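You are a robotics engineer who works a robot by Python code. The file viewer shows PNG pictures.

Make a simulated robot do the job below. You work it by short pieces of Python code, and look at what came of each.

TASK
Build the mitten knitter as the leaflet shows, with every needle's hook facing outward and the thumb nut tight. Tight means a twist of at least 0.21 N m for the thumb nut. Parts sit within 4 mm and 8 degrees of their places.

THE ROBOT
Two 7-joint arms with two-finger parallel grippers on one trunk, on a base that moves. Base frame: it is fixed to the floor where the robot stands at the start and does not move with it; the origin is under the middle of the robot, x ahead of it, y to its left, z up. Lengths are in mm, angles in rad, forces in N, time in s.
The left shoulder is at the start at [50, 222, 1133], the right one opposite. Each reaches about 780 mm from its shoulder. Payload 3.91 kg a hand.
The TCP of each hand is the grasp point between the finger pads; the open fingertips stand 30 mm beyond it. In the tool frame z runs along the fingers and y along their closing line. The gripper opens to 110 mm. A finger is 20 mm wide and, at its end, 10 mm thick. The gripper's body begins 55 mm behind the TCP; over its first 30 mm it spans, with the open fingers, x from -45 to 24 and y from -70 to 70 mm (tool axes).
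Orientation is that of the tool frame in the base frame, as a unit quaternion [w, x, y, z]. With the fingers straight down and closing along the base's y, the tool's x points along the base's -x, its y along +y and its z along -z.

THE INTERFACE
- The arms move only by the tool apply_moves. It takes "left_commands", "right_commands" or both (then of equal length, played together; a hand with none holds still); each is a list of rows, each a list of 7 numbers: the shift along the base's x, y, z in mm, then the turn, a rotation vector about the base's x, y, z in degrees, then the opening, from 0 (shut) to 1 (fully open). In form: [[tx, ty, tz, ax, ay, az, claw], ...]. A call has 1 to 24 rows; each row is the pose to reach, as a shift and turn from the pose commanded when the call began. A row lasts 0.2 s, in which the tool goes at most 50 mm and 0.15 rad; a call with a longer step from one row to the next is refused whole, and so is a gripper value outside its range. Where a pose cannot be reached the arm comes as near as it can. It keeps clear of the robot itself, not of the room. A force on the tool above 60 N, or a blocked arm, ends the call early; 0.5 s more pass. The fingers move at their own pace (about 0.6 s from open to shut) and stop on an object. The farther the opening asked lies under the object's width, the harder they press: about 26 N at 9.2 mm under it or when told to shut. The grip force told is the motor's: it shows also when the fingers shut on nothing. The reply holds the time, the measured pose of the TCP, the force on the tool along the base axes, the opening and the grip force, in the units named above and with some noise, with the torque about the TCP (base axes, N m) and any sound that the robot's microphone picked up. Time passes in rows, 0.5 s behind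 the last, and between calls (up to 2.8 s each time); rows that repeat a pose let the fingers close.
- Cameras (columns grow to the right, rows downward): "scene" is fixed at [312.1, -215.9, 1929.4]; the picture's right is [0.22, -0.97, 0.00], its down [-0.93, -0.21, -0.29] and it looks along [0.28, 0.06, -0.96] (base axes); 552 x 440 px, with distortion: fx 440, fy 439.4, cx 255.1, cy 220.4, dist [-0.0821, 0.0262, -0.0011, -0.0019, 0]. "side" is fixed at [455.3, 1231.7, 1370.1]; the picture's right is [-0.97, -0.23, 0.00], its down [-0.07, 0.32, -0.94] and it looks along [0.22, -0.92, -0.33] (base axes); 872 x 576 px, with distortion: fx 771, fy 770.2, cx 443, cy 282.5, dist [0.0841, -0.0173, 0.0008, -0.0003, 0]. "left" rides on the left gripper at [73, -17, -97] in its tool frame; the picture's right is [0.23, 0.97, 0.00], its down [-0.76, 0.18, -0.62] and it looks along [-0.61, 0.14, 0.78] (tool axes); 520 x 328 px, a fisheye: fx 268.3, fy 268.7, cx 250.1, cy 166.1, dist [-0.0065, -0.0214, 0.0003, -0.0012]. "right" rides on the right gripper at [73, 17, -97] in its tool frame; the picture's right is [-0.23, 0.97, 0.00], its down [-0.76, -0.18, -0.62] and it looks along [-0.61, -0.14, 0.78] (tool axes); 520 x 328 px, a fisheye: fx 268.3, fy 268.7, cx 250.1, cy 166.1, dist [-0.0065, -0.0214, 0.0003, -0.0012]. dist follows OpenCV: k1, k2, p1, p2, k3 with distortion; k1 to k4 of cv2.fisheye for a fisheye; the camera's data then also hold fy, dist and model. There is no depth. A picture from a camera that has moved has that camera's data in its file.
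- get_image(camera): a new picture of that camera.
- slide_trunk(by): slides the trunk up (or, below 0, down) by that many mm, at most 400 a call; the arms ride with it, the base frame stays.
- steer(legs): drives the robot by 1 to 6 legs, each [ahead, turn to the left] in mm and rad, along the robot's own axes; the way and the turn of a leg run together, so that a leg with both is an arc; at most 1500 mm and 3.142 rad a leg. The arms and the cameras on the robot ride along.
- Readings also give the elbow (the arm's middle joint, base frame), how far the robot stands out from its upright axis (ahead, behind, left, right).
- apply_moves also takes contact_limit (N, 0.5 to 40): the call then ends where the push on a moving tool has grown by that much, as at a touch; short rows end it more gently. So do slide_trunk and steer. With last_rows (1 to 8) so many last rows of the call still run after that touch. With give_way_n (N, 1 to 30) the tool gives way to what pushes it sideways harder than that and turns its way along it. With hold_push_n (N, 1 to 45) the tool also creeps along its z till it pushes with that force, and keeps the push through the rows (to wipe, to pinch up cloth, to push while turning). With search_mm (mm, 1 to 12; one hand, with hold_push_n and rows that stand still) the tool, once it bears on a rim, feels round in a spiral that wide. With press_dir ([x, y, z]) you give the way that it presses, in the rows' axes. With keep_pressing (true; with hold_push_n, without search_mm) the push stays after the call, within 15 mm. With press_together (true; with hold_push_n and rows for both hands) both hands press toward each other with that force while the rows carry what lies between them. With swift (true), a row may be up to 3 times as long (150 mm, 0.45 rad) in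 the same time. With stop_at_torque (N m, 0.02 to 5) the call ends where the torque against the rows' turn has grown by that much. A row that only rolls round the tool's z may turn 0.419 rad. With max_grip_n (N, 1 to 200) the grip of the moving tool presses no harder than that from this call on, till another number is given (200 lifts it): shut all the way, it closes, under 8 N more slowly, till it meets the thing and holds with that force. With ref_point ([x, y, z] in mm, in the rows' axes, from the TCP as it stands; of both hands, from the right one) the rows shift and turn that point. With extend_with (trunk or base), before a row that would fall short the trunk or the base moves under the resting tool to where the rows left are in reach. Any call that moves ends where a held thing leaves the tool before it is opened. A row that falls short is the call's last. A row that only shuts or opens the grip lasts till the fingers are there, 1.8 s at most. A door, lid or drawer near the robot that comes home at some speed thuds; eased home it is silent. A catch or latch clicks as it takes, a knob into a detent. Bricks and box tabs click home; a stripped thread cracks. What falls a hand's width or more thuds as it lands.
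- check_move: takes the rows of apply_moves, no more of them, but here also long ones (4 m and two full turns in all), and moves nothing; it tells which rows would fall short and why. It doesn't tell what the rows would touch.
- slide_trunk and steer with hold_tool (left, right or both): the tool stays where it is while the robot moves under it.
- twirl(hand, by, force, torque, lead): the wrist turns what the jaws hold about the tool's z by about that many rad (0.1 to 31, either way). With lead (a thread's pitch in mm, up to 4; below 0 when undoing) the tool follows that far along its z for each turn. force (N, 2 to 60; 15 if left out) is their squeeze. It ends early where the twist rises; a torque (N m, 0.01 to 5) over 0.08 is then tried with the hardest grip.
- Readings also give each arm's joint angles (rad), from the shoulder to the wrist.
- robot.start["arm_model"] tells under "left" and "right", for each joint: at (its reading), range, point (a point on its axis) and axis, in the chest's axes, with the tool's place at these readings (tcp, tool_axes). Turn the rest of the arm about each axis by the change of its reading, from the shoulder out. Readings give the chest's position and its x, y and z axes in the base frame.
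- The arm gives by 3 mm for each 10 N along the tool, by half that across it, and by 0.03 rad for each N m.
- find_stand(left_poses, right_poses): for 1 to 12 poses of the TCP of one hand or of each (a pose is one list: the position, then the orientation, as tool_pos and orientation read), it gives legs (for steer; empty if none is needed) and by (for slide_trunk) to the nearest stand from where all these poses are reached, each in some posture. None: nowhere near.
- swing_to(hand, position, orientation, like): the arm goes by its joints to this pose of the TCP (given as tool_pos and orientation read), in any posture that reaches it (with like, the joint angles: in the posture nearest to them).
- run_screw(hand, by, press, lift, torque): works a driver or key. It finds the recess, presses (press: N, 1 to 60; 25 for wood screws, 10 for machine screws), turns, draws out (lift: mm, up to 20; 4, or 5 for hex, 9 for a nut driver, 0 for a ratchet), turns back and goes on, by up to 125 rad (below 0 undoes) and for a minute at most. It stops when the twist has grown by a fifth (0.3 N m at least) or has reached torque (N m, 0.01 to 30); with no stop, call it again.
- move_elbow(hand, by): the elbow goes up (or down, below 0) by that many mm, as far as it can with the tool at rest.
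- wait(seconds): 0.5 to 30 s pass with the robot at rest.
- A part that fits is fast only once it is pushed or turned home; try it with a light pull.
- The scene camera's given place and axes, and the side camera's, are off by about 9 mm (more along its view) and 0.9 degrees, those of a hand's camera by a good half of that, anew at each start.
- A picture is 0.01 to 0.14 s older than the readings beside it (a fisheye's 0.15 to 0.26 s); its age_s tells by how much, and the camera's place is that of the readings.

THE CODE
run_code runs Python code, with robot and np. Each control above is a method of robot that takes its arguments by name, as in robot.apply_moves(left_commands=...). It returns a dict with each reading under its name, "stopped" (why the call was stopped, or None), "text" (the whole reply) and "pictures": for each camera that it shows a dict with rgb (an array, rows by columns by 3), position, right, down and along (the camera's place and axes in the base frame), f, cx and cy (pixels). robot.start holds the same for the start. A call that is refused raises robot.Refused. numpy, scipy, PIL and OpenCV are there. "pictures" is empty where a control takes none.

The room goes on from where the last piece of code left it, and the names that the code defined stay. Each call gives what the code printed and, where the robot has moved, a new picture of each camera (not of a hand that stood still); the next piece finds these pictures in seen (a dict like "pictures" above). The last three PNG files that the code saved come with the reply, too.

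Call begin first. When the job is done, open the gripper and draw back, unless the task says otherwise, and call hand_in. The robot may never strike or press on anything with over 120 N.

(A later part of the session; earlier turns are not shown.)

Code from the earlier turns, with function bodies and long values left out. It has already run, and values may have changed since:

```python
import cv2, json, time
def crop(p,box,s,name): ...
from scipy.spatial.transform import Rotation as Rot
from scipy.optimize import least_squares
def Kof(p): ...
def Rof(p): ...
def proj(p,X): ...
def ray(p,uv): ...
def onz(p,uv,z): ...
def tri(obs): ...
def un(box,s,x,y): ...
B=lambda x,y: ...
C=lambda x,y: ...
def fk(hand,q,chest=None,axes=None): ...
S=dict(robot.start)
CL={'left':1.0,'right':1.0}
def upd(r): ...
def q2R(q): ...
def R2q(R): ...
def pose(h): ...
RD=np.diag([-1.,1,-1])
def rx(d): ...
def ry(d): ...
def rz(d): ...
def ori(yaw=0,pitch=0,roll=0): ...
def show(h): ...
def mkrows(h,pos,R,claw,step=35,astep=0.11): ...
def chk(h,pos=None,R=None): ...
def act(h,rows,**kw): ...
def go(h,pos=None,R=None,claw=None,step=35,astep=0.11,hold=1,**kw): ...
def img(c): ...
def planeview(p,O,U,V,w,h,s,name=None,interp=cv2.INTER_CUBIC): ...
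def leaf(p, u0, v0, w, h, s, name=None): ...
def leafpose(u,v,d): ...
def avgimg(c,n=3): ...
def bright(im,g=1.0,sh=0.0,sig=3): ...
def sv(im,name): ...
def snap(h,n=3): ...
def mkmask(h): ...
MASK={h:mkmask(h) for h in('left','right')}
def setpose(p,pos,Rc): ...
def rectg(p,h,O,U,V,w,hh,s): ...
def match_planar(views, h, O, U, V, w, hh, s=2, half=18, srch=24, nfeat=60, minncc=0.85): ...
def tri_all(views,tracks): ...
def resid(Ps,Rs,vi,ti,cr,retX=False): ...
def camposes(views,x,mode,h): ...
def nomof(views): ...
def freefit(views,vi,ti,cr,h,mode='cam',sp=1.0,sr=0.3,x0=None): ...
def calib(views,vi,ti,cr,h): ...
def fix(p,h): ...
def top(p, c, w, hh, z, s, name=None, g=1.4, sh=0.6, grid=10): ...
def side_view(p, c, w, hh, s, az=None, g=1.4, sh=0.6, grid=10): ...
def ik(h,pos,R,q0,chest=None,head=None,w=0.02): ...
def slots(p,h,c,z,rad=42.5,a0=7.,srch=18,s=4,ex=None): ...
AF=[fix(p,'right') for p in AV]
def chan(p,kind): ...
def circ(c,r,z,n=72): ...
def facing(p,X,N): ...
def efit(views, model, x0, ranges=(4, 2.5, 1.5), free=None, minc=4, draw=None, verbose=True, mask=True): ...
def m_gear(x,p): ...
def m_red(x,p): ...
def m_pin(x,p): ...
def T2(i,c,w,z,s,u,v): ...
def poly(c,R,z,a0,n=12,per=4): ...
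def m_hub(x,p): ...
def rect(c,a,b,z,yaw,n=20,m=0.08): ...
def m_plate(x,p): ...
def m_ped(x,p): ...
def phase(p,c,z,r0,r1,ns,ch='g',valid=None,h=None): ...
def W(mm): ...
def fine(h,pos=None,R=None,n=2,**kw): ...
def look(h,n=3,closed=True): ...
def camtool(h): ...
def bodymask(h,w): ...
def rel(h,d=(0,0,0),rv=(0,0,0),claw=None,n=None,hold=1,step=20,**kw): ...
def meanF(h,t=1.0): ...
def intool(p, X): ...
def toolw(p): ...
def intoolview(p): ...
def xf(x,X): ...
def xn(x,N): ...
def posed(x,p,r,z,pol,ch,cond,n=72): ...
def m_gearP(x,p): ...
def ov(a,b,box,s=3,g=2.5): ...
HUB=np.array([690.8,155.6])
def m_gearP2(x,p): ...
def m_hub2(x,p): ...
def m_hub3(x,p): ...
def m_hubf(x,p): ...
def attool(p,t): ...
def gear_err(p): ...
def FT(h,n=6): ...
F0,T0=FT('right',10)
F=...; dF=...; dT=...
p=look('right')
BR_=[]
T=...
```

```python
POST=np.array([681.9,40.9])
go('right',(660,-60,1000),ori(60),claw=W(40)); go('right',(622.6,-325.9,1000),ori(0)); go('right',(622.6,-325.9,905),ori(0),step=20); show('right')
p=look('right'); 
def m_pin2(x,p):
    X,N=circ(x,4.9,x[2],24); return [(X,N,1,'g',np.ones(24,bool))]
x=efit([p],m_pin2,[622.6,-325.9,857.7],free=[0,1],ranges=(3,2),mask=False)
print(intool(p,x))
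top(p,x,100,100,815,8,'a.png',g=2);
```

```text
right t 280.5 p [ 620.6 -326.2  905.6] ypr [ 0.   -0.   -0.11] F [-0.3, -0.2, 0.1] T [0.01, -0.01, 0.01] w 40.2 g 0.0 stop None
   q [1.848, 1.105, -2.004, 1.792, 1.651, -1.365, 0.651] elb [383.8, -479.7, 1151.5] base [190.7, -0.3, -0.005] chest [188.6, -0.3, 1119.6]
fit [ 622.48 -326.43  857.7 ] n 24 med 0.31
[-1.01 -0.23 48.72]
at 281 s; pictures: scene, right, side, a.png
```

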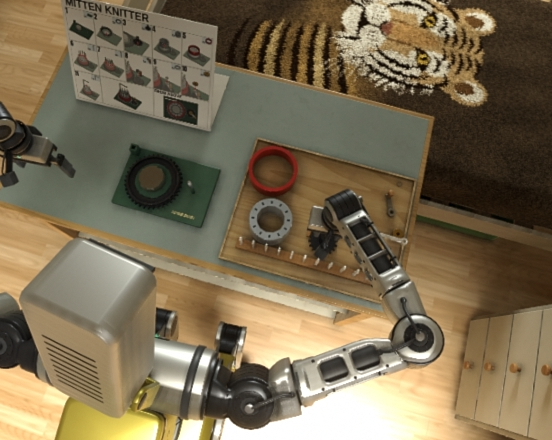

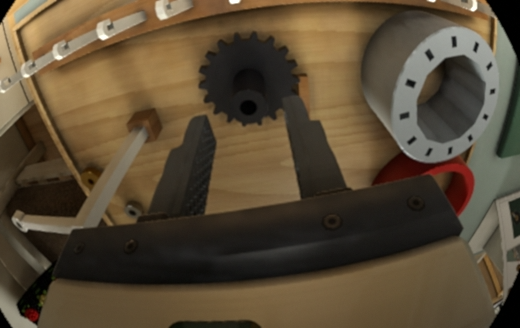

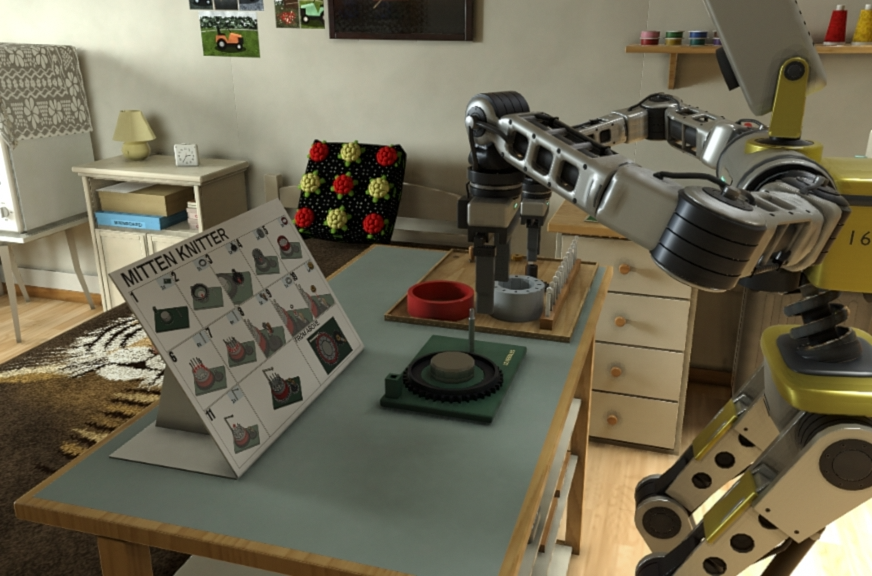

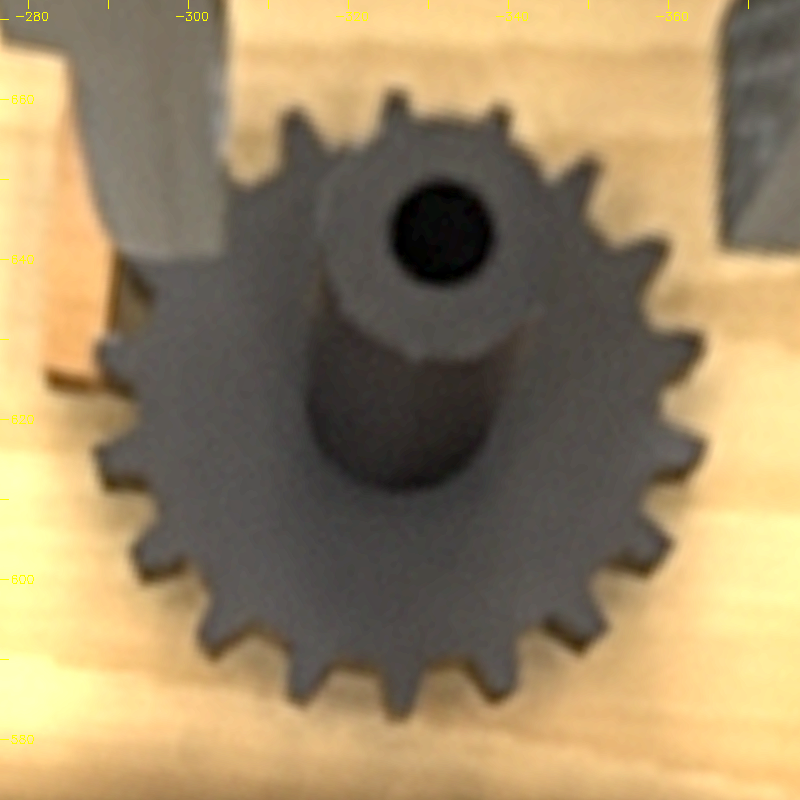

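```python
rel('right',(1.0,-0.2,-44),step=8,contact_limit=4); show('right')
rel('right',claw=0,n=1,hold=3); show('right'); print(meanF('right'))
p=look('right'); q0=p
rel('right',(0,0,20),step=5); print(meanF('right'))
rel('right',(0,0,70),step=15); show('right')
p=look('right'); q1=p
pv=intoolview(p)
sv(np.hstack([top(intoolview(q0),(0,0),100,100,-47,7,g=2),top(pv,(0,0),100,100,-47,7,g=2)]),'a.png')
print(toolw(q0)[0])
```

```text
right t 283.2 p [ 623.1 -326.1  861.2] ypr [ 0.    0.11 -0.11] F [-0.1, 0.6, 0.9] T [0.01, -0.02, 0.01] w 40.2 g 0.1 stop None
   q [1.759, 1.079, -2.051, 1.765, 1.599, -1.246, 0.66] elb [394.9, -477.7, 1144.2] base [190.7, -0.3, -0.005] chest [189.7, -0.6, 1122.2]
right t 284.3 p [ 623.3 -326.1  861.1] ypr [-0.11 -0.34 -0.11] F [0.0, -0.5, 0.2] T [-0.03, -0.08, -0.03] w 22.7 g 25.3 stop None
   q [1.759, 1.072, -2.051, 1.758, 1.606, -1.253, 0.656] elb [393.9, -475.7, 1143.6] base [190.7, -0.3, -0.005] chest [189.7, -0.6, 1122.2]
[-0.29 -0.33  0.12]
[-0.09 -0.02 -0.75]
right t 289.3 p [ 622.2 -326.4  951.3] ypr [-0.   -0.34 -0.23] F [-0.1, 0.5, -0.5] T [0.03, 0.01, 0.03] w 22.7 g 25.8 stop None
   q [1.965, 1.098, -1.997, 1.782, 1.73, -1.473, 0.637] elb [382.3, -480.0, 1166.7] base [190.7, -0.3, -0.005] chest [188.9, -1.3, 1118.3]
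[ 622.96 -326.08  861.18]
at 290 s; pictures: scene, right, side, a.png
```

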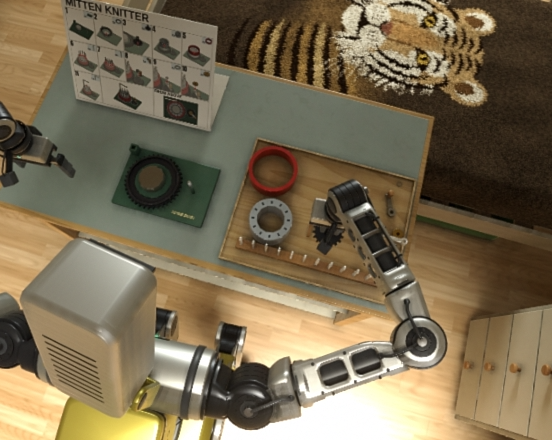

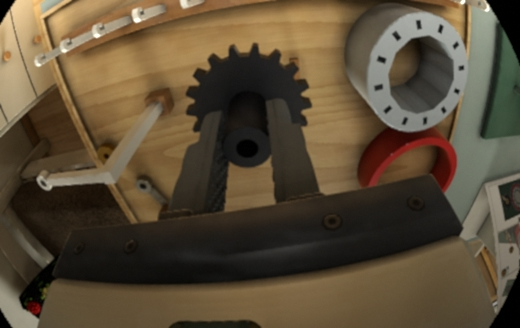

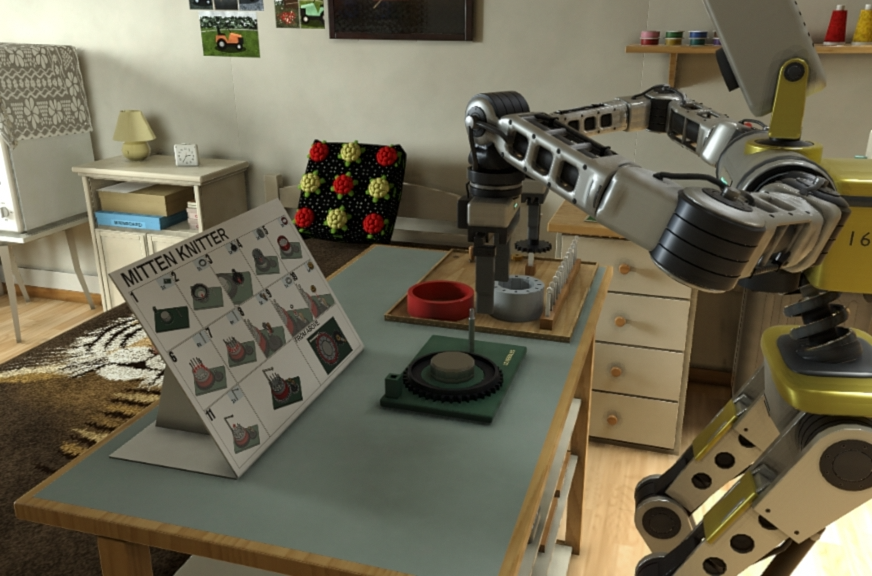

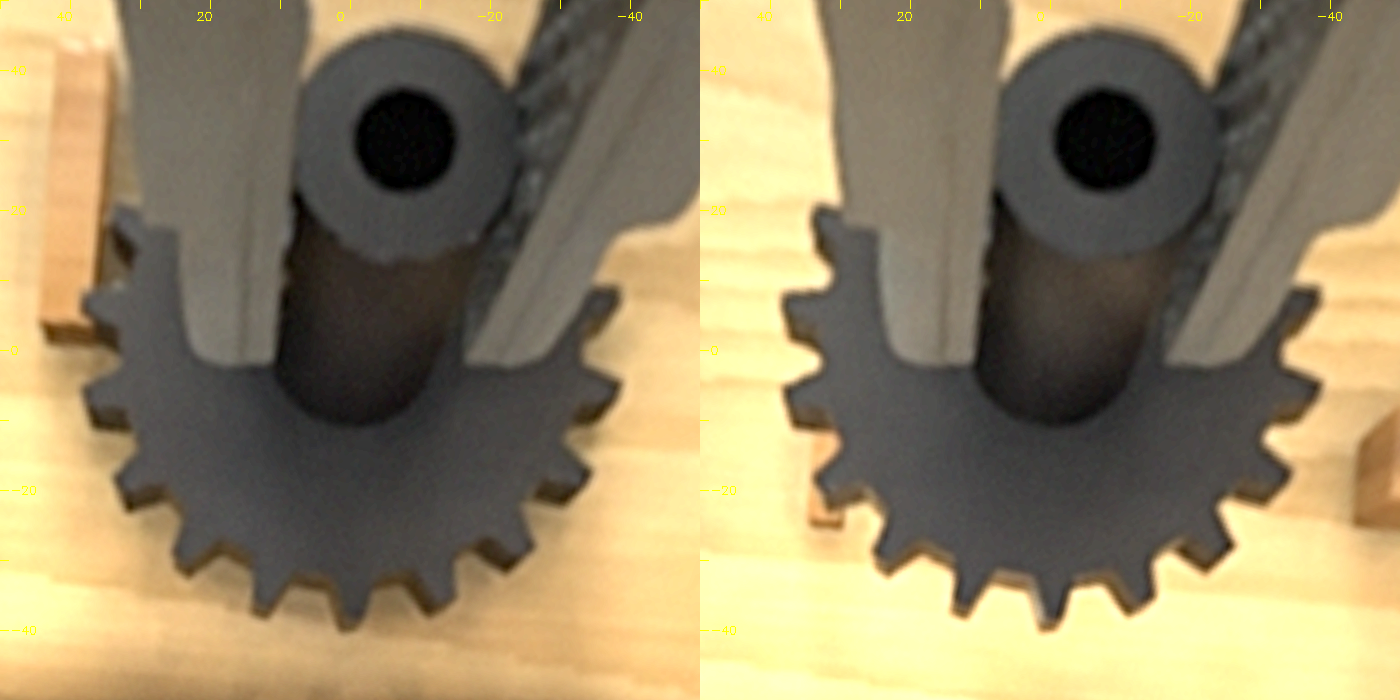

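```python
print(efit([intoolview(q1)],m_pin2,[0,0,-3.4],free=[0,1],ranges=(3,2),mask=False))
RP=ori(7.8)
go('right',(625,-300,985),None); go('right',np.r_[POST,985],RP,step=25); go('right',np.r_[POST,957],RP,step=10); 
def avgpos(h,n=3):
    # average the position readings over tiny out-and-back moves
    out=[]
    for i in range(n):
        act(h,[[0,0,3,0,0,0,CL[h]],[0,0,0,0,0,0,CL[h]],[0,0,0,0,0,0,CL[h]]]); p=fix(avgimg(h,1),h); out.append(toolw(p)[0])
    return np.mean(out,0),np.std(out,0)
a,s=avgpos('right'); print(a,s)
rel('right',np.r_[POST-a[:2],0],n=1); show('right')
p=look('right'); print(efit([p],m_hubf,[690.8,155,-4.3,33.3,849.8],ranges=(2.5,1.5),free=[0,1]),toolw(p)[0])
F0,T0=FT('right',4)
r=rel('right',(0,0,-24),n=16,contact_limit=3); show('right')
```

```text
fit [-0.25 -0.37 -3.4 ] n 24 med 0.44
[-0.25 -0.37 -3.4 ]
[682.75  39.96 957.04] [0.17 0.05 0.06]
right t 297.9 p [683.1  40.9 957.2] ypr [7.91 0.12 0.11] F [0.4, -1.0, -0.5] T [0.0, -0.03, 0.0] w 22.7 g 26.0 stop None
   q [1.791, -0.003, -1.833, 1.126, 1.885, -1.436, 0.937] elb [532.5, -202.0, 1181.9] base [190.7, -0.3, -0.005] chest [190.2, -0.9, 1120.8]
fit [690.62 154.51  -4.3   33.3  849.8 ] n 24 med 0.19
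[690.62 154.51  -4.3   33.3  849.8 ] [682.6   40.47 957.46]
right t 304.2 p [682.2  40.  936.1] ypr [7.91 0.12 0.11] F [-0.3, -0.3, -1.0] T [0.03, 0.02, -0.01] w 22.7 g 26.1 stop None
   q [1.749, -0.003, -1.848, 1.133, 1.854, -1.401, 0.946] elb [533.9, -201.8, 1168.4] base [190.7, -0.3, -0.005] chest [190.2, -0.9, 1120.8]
at 304 s; pictures: scene, right, side
```

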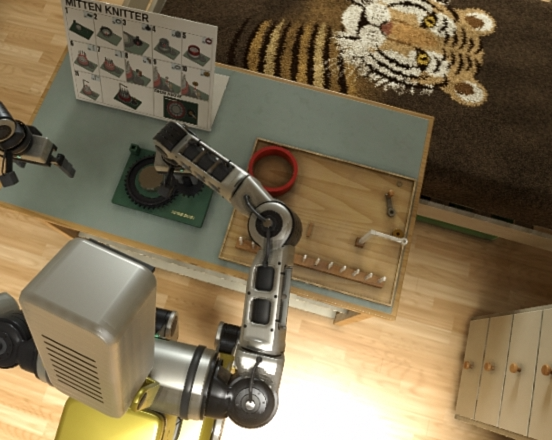

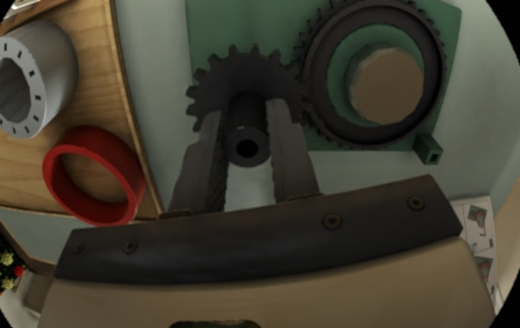

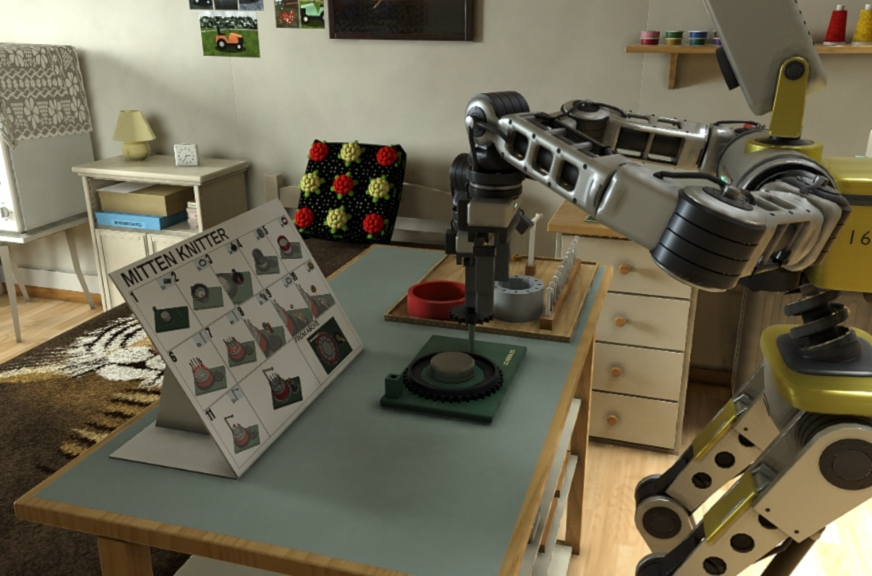

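```python
def stepF(h,d,rv=(0,0,0),hold=4,claw=None):
    r=rel(h,d,rv,n=1,hold=hold,claw=claw); return np.array(r.get(h+'_mean force',r[h+'_wrist_force'])),np.array(r[h+'_torque'])
def sink(h,depth,F0,step=1.5,fz=3.5,gain=0.13,dead=0.6,vb=True):
    done=0; lat=np.zeros(2); tot=np.zeros(2)
    while done<depth-1e-6:
        s=min(step,depth-done); F,T=stepF(h,np.r_[lat,-s]); done+=s; tot+=lat; dF=F-F0; lat=np.zeros(2)
        if np.linalg.norm(dF[:2])>dead: lat=np.clip(dF[:2]*gain,-0.6,0.6)
        if vb and (np.linalg.norm(dF)>0.8 or done>=depth-1e-6): print(' ',round(done,1),pose(h)[0],dF,T)
        if dF[2]>fz:
            if np.linalg.norm(lat)>0:
                F,T=stepF(h,np.r_[lat,0]); tot+=lat; dF=F-F0; lat=np.clip(dF[:2]*gain,-0.6,0.6)*(np.linalg.norm(dF[:2])>dead)
                if vb: print('   relieved',pose(h)[0],dF)
                if dF[2]<fz: continue
            return False,done,dF,tot
    return True,done,dF,tot
print(F0); print(sink('right',10,F0,step=1))
if S['right_tool_pos'][2]<928: print(sink('right',44,F0,step=3))
show('right'); p=look('right'); top(p,(684,70),100,100,824,9,'a.png',g=2.6);
```

```text
[-0.24 -0.11 -0.83]
  3 [682.1  40.6 931.9] [-0.67  0.23  2.21] [0.04 0.07 0.  ]
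  7 [682.   40.5 927.3] [0.5  0.53 0.52] [ 0.    0.02 -0.01]
  10 [683.1  41.2 925.2] [-0.19 -0.01 -0.03] [ 0.01  0.   -0.04]
(True, 10, array([-0.19, -0.01, -0.03]), array([0.05, 0.07]))
  21 [682.6  40.7 902.2] [-0.14  1.68 -0.04] [0.06 0.03 0.04]
  44 [681.6  41.  879.9] [ 0.32 -0.   -0.  ] [-0.01  0.01 -0.03]
(True, 44, array([ 0.32, -0.  , -0.  ]), array([-0.04,  0.3 ]))
right t 331.8 p [681.6  41.  879.9] ypr [7.91 0.12 0.11] F [0.0, -0.2, -0.7] T [-0.01, 0.01, -0.03] w 22.7 g 26.1 stop None
   q [1.644, -0.021, -1.901, 1.114, 1.791, -1.309, 0.951] elb [535.7, -198.3, 1139.3] base [190.7, -0.3, -0.005] chest [189.6, 0.6, 1124.3]
at 332 s; pictures: scene, right, side, a.png
```

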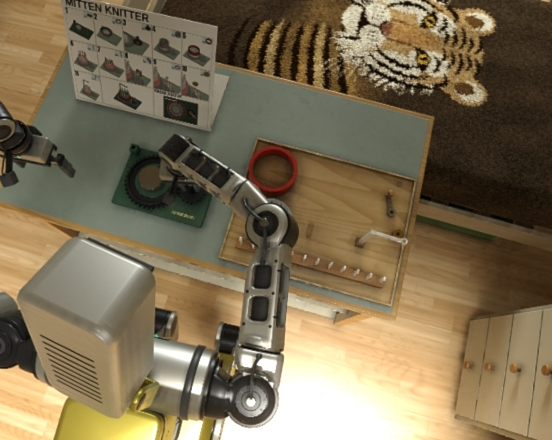

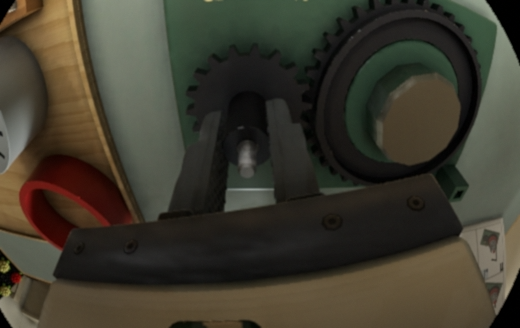

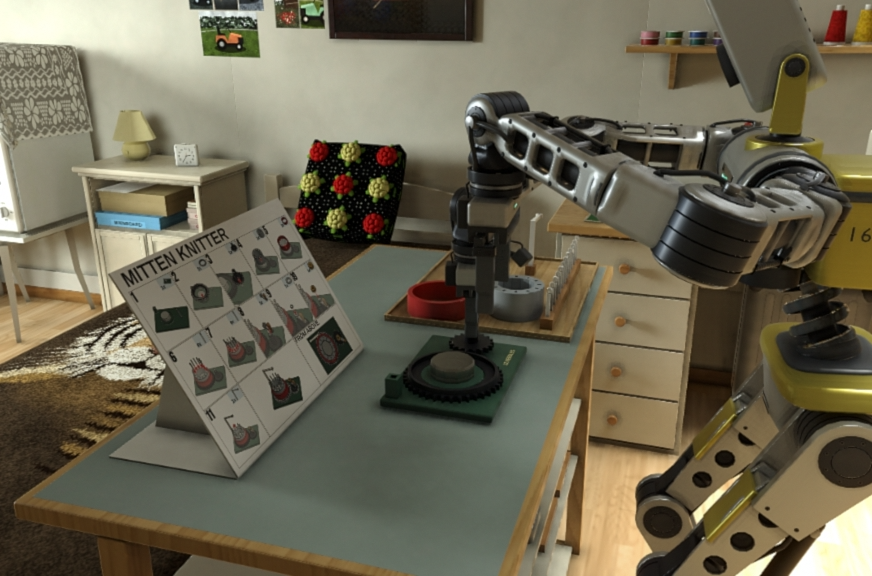

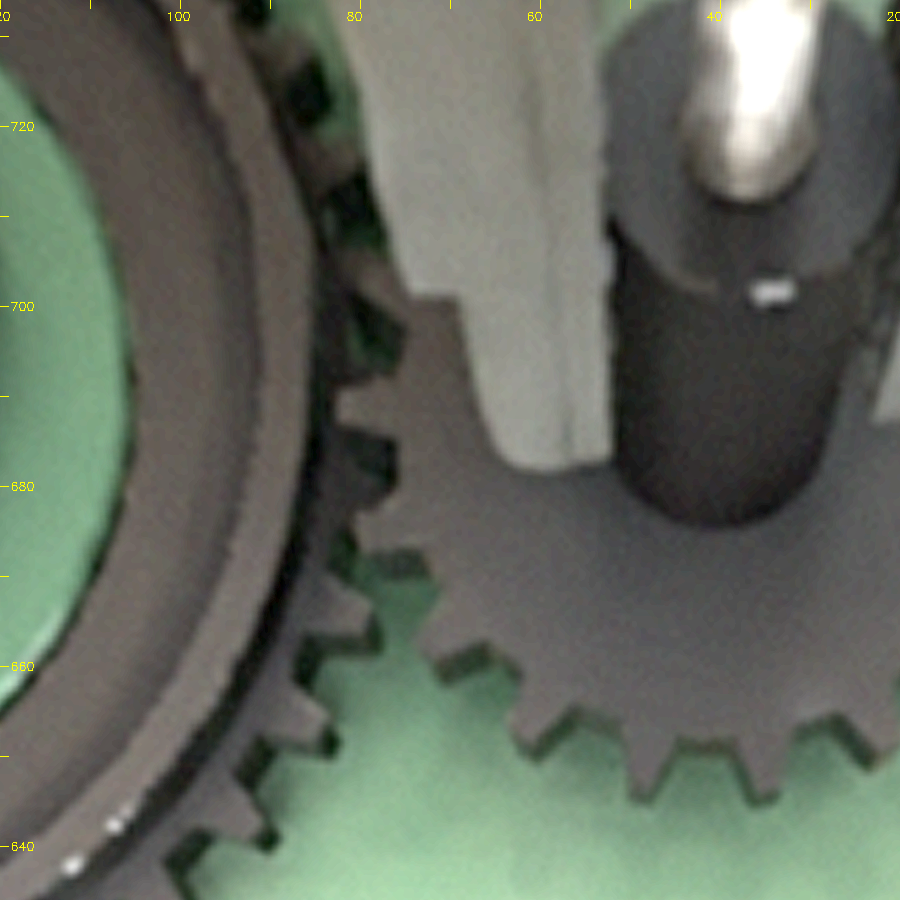

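```python
print(sink('right',14,F0,step=1,fz=3)); show('right')
p=look('right'); top(p,(684,70),100,100,824,9,'a.png',g=2.6);
```

```text
10 [682.1  41.9 871.8] [0.59 0.24 3.33] [-0.03  0.08  0.03]
   relieved [682.1  42.  871.8] [1.13 0.06 3.35]
(False, 10, array([1.13, 0.06, 3.35]), array([0.08, 0.03]))
right t 344.4 p [682.1  42.  871.8] ypr [7.91 0.01 0.11] F [1.4, 0.5, 2.1] T [-0.06, 0.06, 0.02] w 22.7 g 25.6 stop None
   q [1.627, -0.024, -1.906, 1.103, 1.78, -1.3, 0.946] elb [536.2, -198.6, 1135.3] base [190.7, -0.3, -0.005] chest [189.5, 0.6, 1124.4]
at 345 s; pictures: scene, right, side, a.png
```

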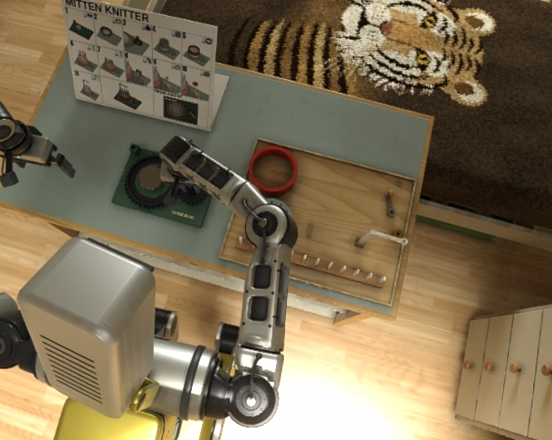

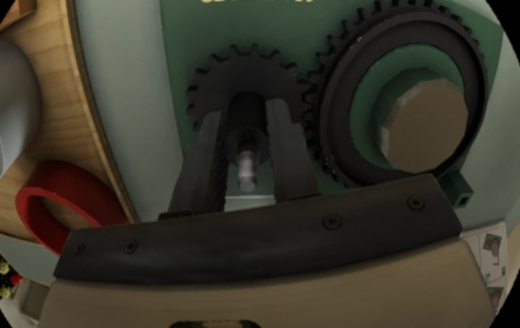

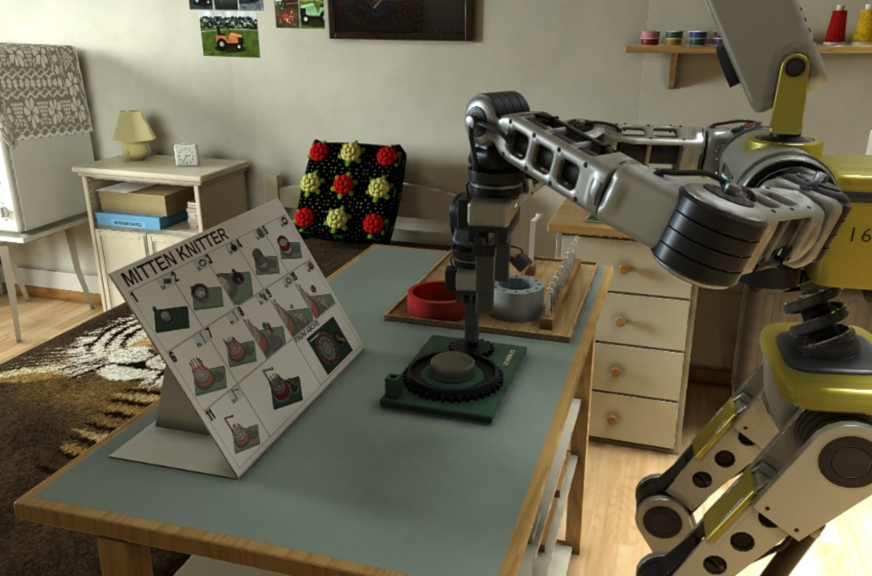

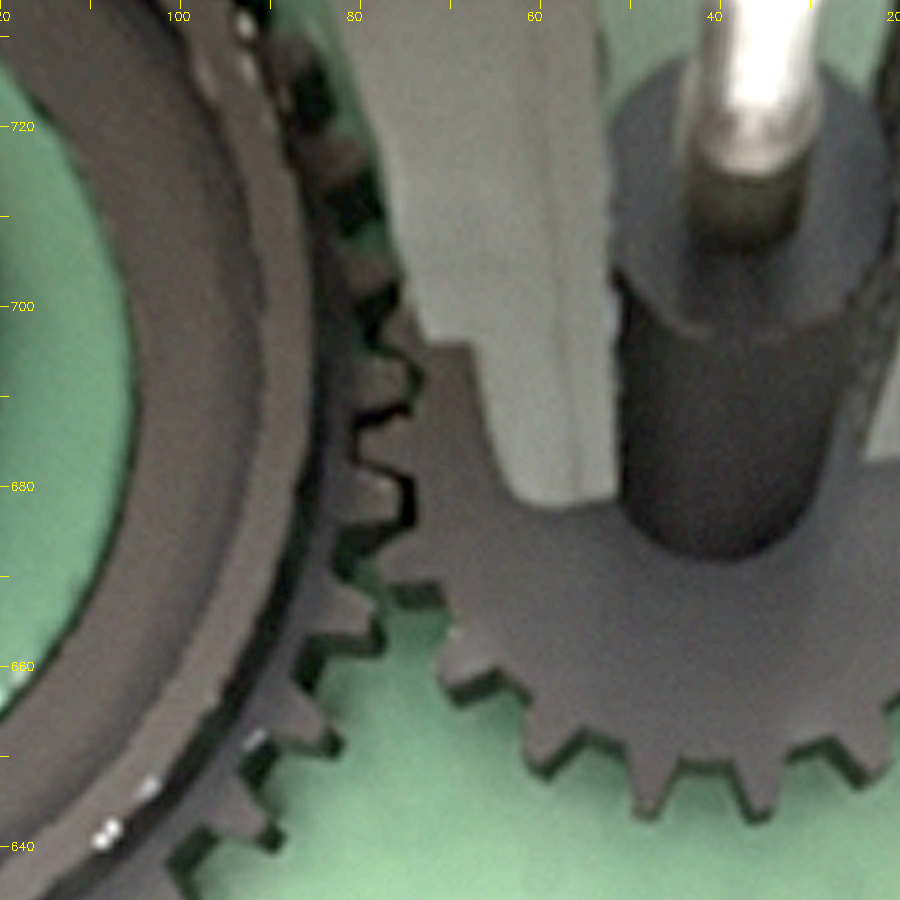

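```python
rel('right',(0,0,0.6),n=1); rel('right',claw=W(40),n=1,hold=2); rel('right',(0,0,90),step=20)
def m_cyl(x,p):
    X,N=circ(x,x[2],x[3]); X2,N2=poly(x,x[4],x[3],x[5])
    return [(X,N,-1,'b',facing(p,X,N)<-0.05),(X2,N2,1,'b',facing(p,X2,N2)>0.0),(X2,N2,1,'b',facing(p,X2,N2)<-0.2)]
xc=efit([AF[i] for i in(1,12,13,14,15,16,17,18,2,0,10,9)],m_cyl,[637.3,-181,54,866.3,36,22.2],ranges=(3,2,1.5),draw='a.png')
```

```text
fit [ 637.15 -180.61   55.03  865.37   36.03   22.18] n 920 med 0.27
at 348 s; pictures: scene, right, side, a.png
```

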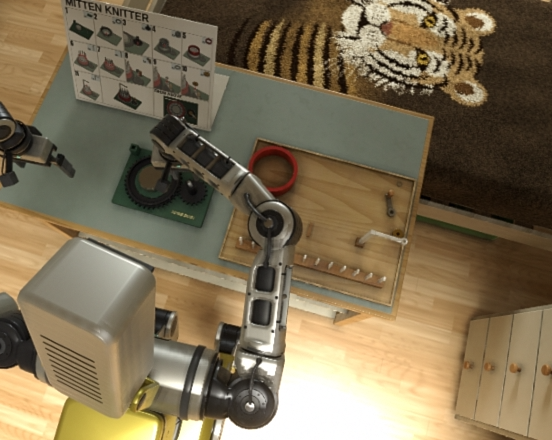

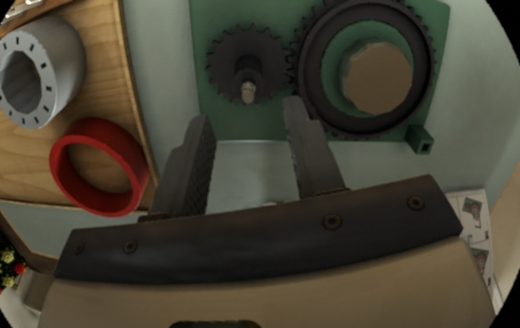

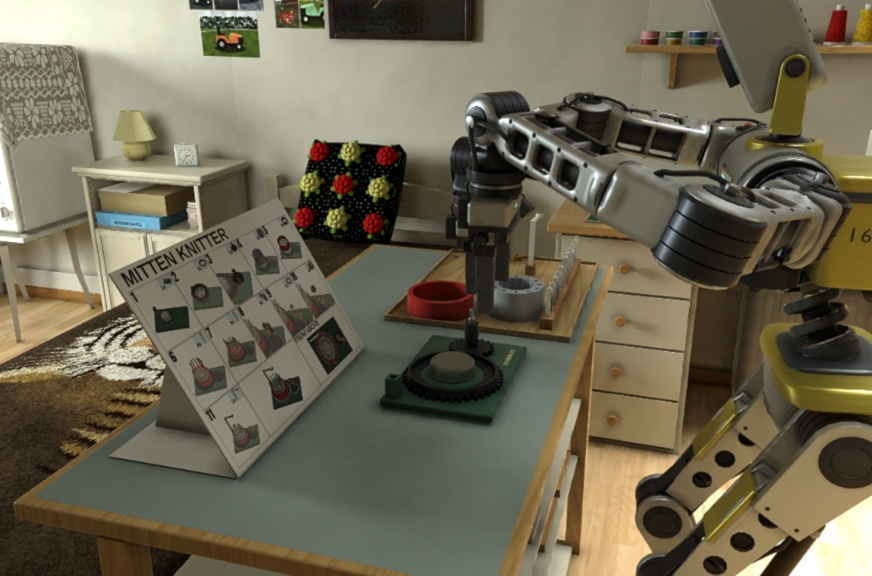

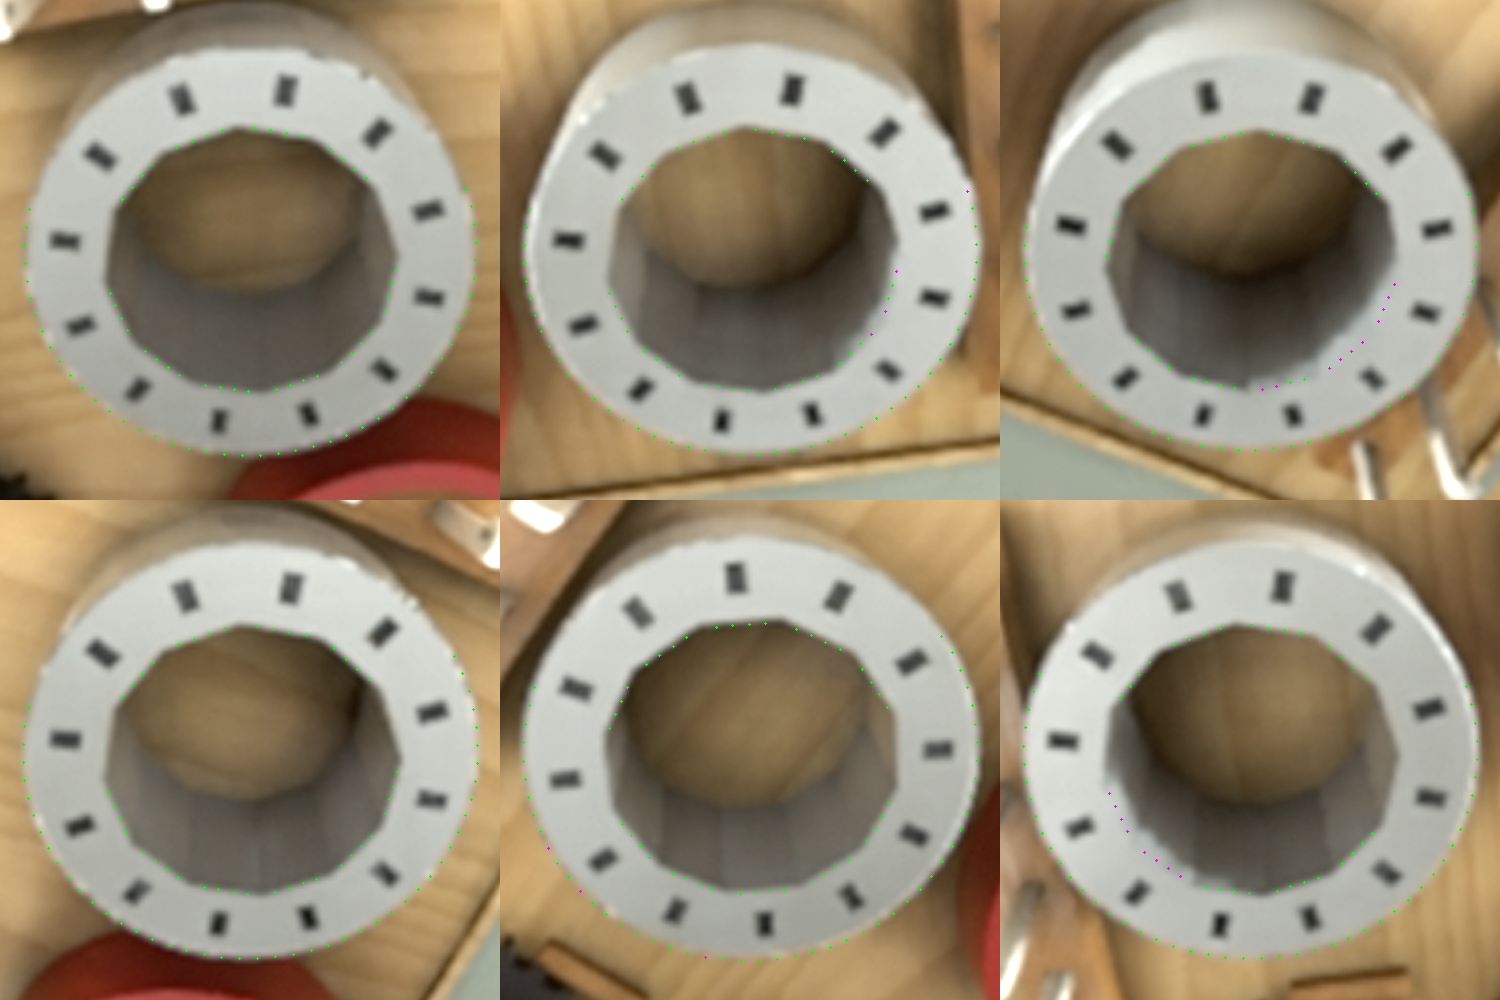

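```python
CY=np.array([637.2,-180.8]); yc=7.2
Tc=CY+45*np.array([np.cos(np.radians(yc+90)),np.sin(np.radians(yc+90))])
go('right',np.r_[Tc,960],ori(yc),claw=W(32)); go('right',np.r_[Tc,905],ori(yc),step=15); show('right')
def cylfit(p,c,z,a0,free=(0,1,2,3),vb=True,ex=()):
    sl=slots(p,p['h'],c,z,rad=45,a0=a0,srch=6); sl={k:v for k,v in sl.items() if k not in ex}
    ks=sorted(sl); U=np.array([sl[k] for k in ks]); x=np.array([c[0],c[1],z,a0,0,0.]); free=list(free)
    def pts(x):
        an=np.radians(x[3]+30*np.array(ks)); X=45*np.stack([np.cos(an),np.sin(an),0*an],1)
        return X@Rot.from_rotvec(np.r_[x[4:6],0]/57.3).as_matrix().T+x[:3]
    def f(y):
        xx=x.copy(); xx[free]=y; return (proj(p,pts(xx))-U).ravel()
    s=least_squares(f,x[free],loss='soft_l1',f_scale=0.15); x[free]=s.x
    if vb: print('cyl',x,ks,'rms',round(float(np.sqrt(np.mean(s.fun**2))),2))
    return x
def rectg(p,h,O,U,V,w,hh,s):
    im=planeview(p,O,U,V,w,hh,s); q=dict(p); q['rgb']=p.get('mask',MASK[h])
    m=planeview(q,O,U,V,w,hh,s,interp=cv2.INTER_NEAREST)
    return cv2.cvtColor(im,cv2.COLOR_RGB2GRAY),m
p=look('right'); pv=intoolview(p)
x=cylfit(pv,(0,-45),-39,0,free=range(6)); x=cylfit(pv,(0,-45),-39,0)
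```

```text
right t 350.9 p [ 630.7 -137.6  904.2] ypr [ 7.22 -0.12 -0.11] F [0.1, 0.3, -0.2] T [-0.01, 0.02, -0.01] w 31.5 g 0.0 stop None
   q [1.791, 0.6, -1.951, 1.763, 1.705, -1.29, 0.981] elb [489.8, -373.4, 1171.9] base [190.7, -0.3, -0.005] chest [189.1, 0.1, 1124.2]
cyl [ -0.72 -44.27 -38.65  -0.13  -0.09  -0.07] [2, 3, 4, 5, 6, 7, 8, 9, 10] rms 0.07
cyl [ -0.74 -44.24 -38.59  -0.11   0.     0.  ] [2, 3, 4, 5, 6, 7, 8, 9, 10] rms 0.07
at 351 s; pictures: scene, right, side
```

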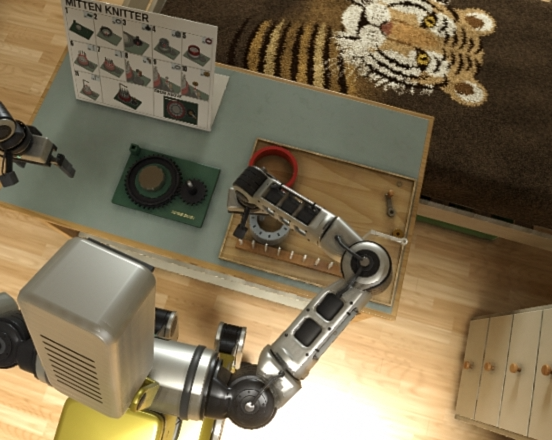

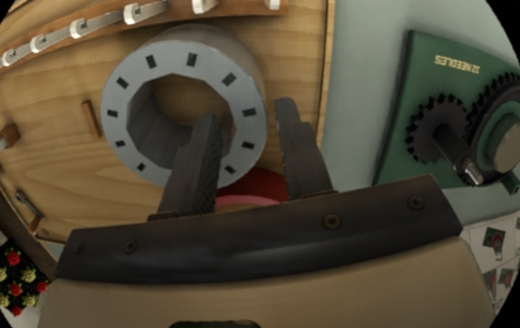

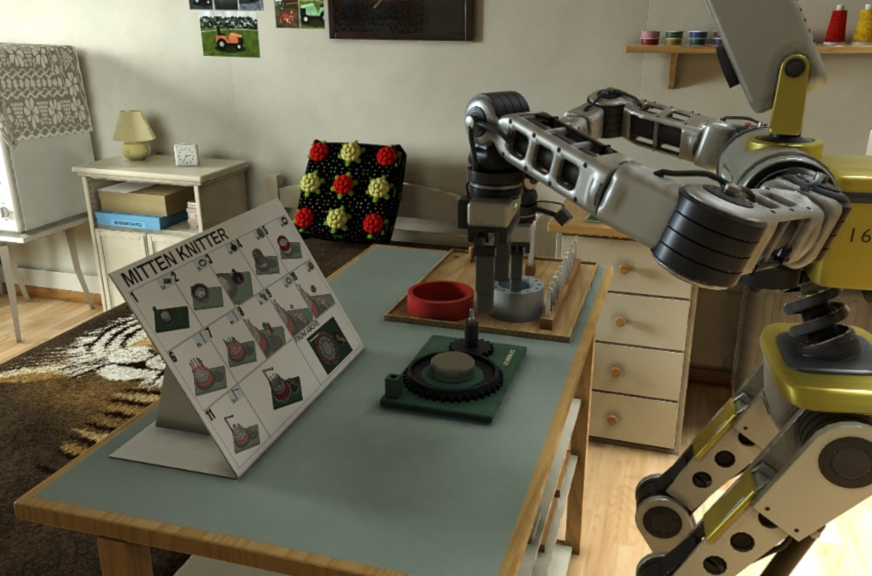

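```python
d=rz(yc)@np.array([-0.7,0.75,-35]); rel('right',d,step=8,contact_limit=4)
rel('right',claw=0,n=1,hold=3); show('right'); print(meanF('right'))
p=look('right'); x=cylfit(intoolview(p),(0,-45),-3.6,0,free=range(6))
rel('right',(0,0,12),step=3); print(FT('right',4)); show('right')
p=look('right'); x=cylfit(intoolview(p),(0,-45),-3.6,0,free=range(6))
upd(robot.wait(seconds=3)); p=look('right'); x=cylfit(intoolview(p),(0,-45),-3.6,0,free=range(6))
```

```text
right t 354.4 p [ 632.9 -135.5  869.2] ypr [ 6.65 -0.12 -0.11] F [0.2, -1.1, 0.0] T [0.0, 0.01, 0.05] w 19.1 g 26.1 stop None
   q [1.73, 0.578, -1.993, 1.744, 1.649, -1.22, 1.004] elb [498.0, -370.5, 1159.2] base [190.7, -0.3, -0.005] chest [188.9, 0.7, 1124.4]
[ 0.18  0.4  -0.13]
cyl [ -0.22 -44.66  -3.8    0.16   0.02  -0.07] [5, 6, 7, 8, 9, 10] rms 0.05
(array([-0.06, -0.09, -2.9 ]), array([0.12, 0.01, 0.01]))
right t 359.1 p [ 631.4 -136.4  881.5] ypr [ 6.65 -0.11  0.12] F [0.7, 0.6, -3.5] T [0.13, 0.01, 0.03] w 19.1 g 25.6 stop None
   q [1.749, 0.59, -1.977, 1.754, 1.669, -1.243, 0.997] elb [491.6, -372.3, 1164.7] base [190.7, -0.3, -0.005] chest [189.0, 0.6, 1124.4]
cyl [ -0.24 -44.67  -3.82   0.14  -0.01  -0.08] [5, 6, 7, 8, 9, 10] rms 0.05
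cyl [ -0.22 -44.71  -3.89   0.12  -0.06  -0.09] [5, 6, 7, 8, 9, 10] rms 0.06
at 363 s; pictures: scene, right, side
```

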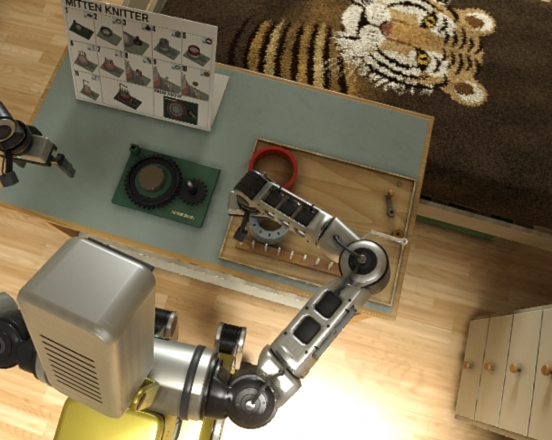

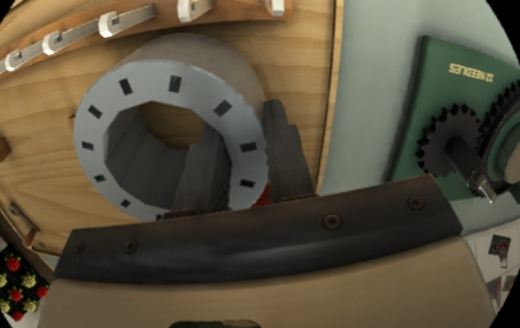

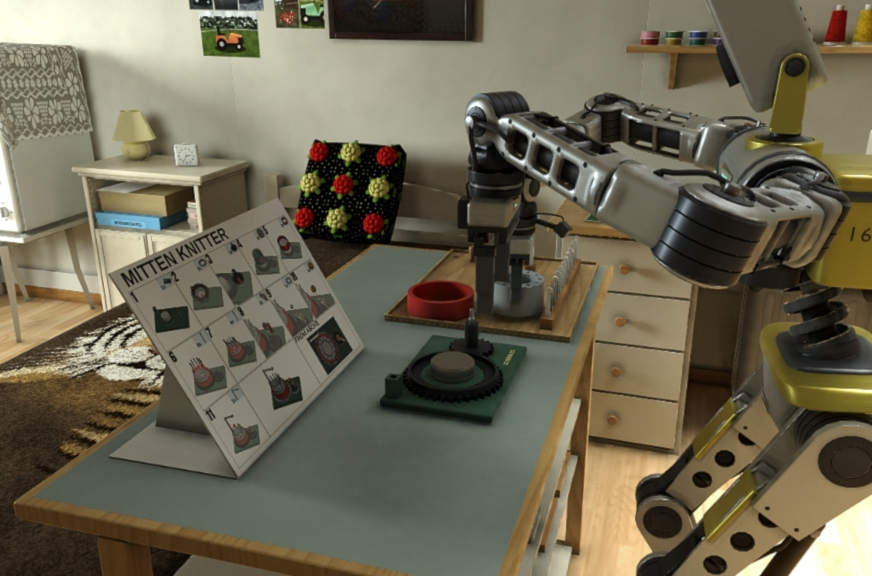

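```python
rel('right',(0,0,105),step=15)
HUB=np.array([690.6,154.8]); YC=130.6; cc=np.array([-0.22,-44.7,-63.85])
Tg=np.r_[HUB,0]-rz(YC)@cc
go('right',(670,-30,987),ori(70),step=20,astep=0.08); print(chk('right',Tg+[0,0,923],ori(YC)))
go('right',Tg+[0,0,923],ori(YC),step=20,astep=0.08); go('right',Tg+[0,0,858],ori(YC),step=10); show('right')
p=look('right'); x=cylfit(intoolview(p),(0,-45),-3.6,0,free=range(6)); t,R=toolw(p); print(t+R@RD@cc, Rot.from_matrix(R@RD).as_euler('ZYX',degrees=True))
crop(bright(p['rgb'],1.6),(20,0,420,240),3.5,'a.png')
```

```text
every row is in reach
right t 373.5 p [656.7 128.1 921.4] ypr [130.61  -0.36  -0.04] F [0.4, -0.4, -1.7] T [-0.09, 0.1, 0.01] w 19.1 g 26.5 stop None
   q [1.646, -0.264, -1.733, 0.901, 1.737, -1.475, -1.133] elb [520.1, -127.8, 1132.7] base [190.7, -0.3, -0.005] chest [189.4, 1.3, 1117.2]
cyl [ -0.23 -44.66  -3.85   0.13   0.07  -0.16] [5, 6, 7, 8, 9, 10] rms 0.08
[691.56 155.49 857.62] [130.74   0.29  -0.07]
at 374 s; pictures: scene, right, side, a.png
```

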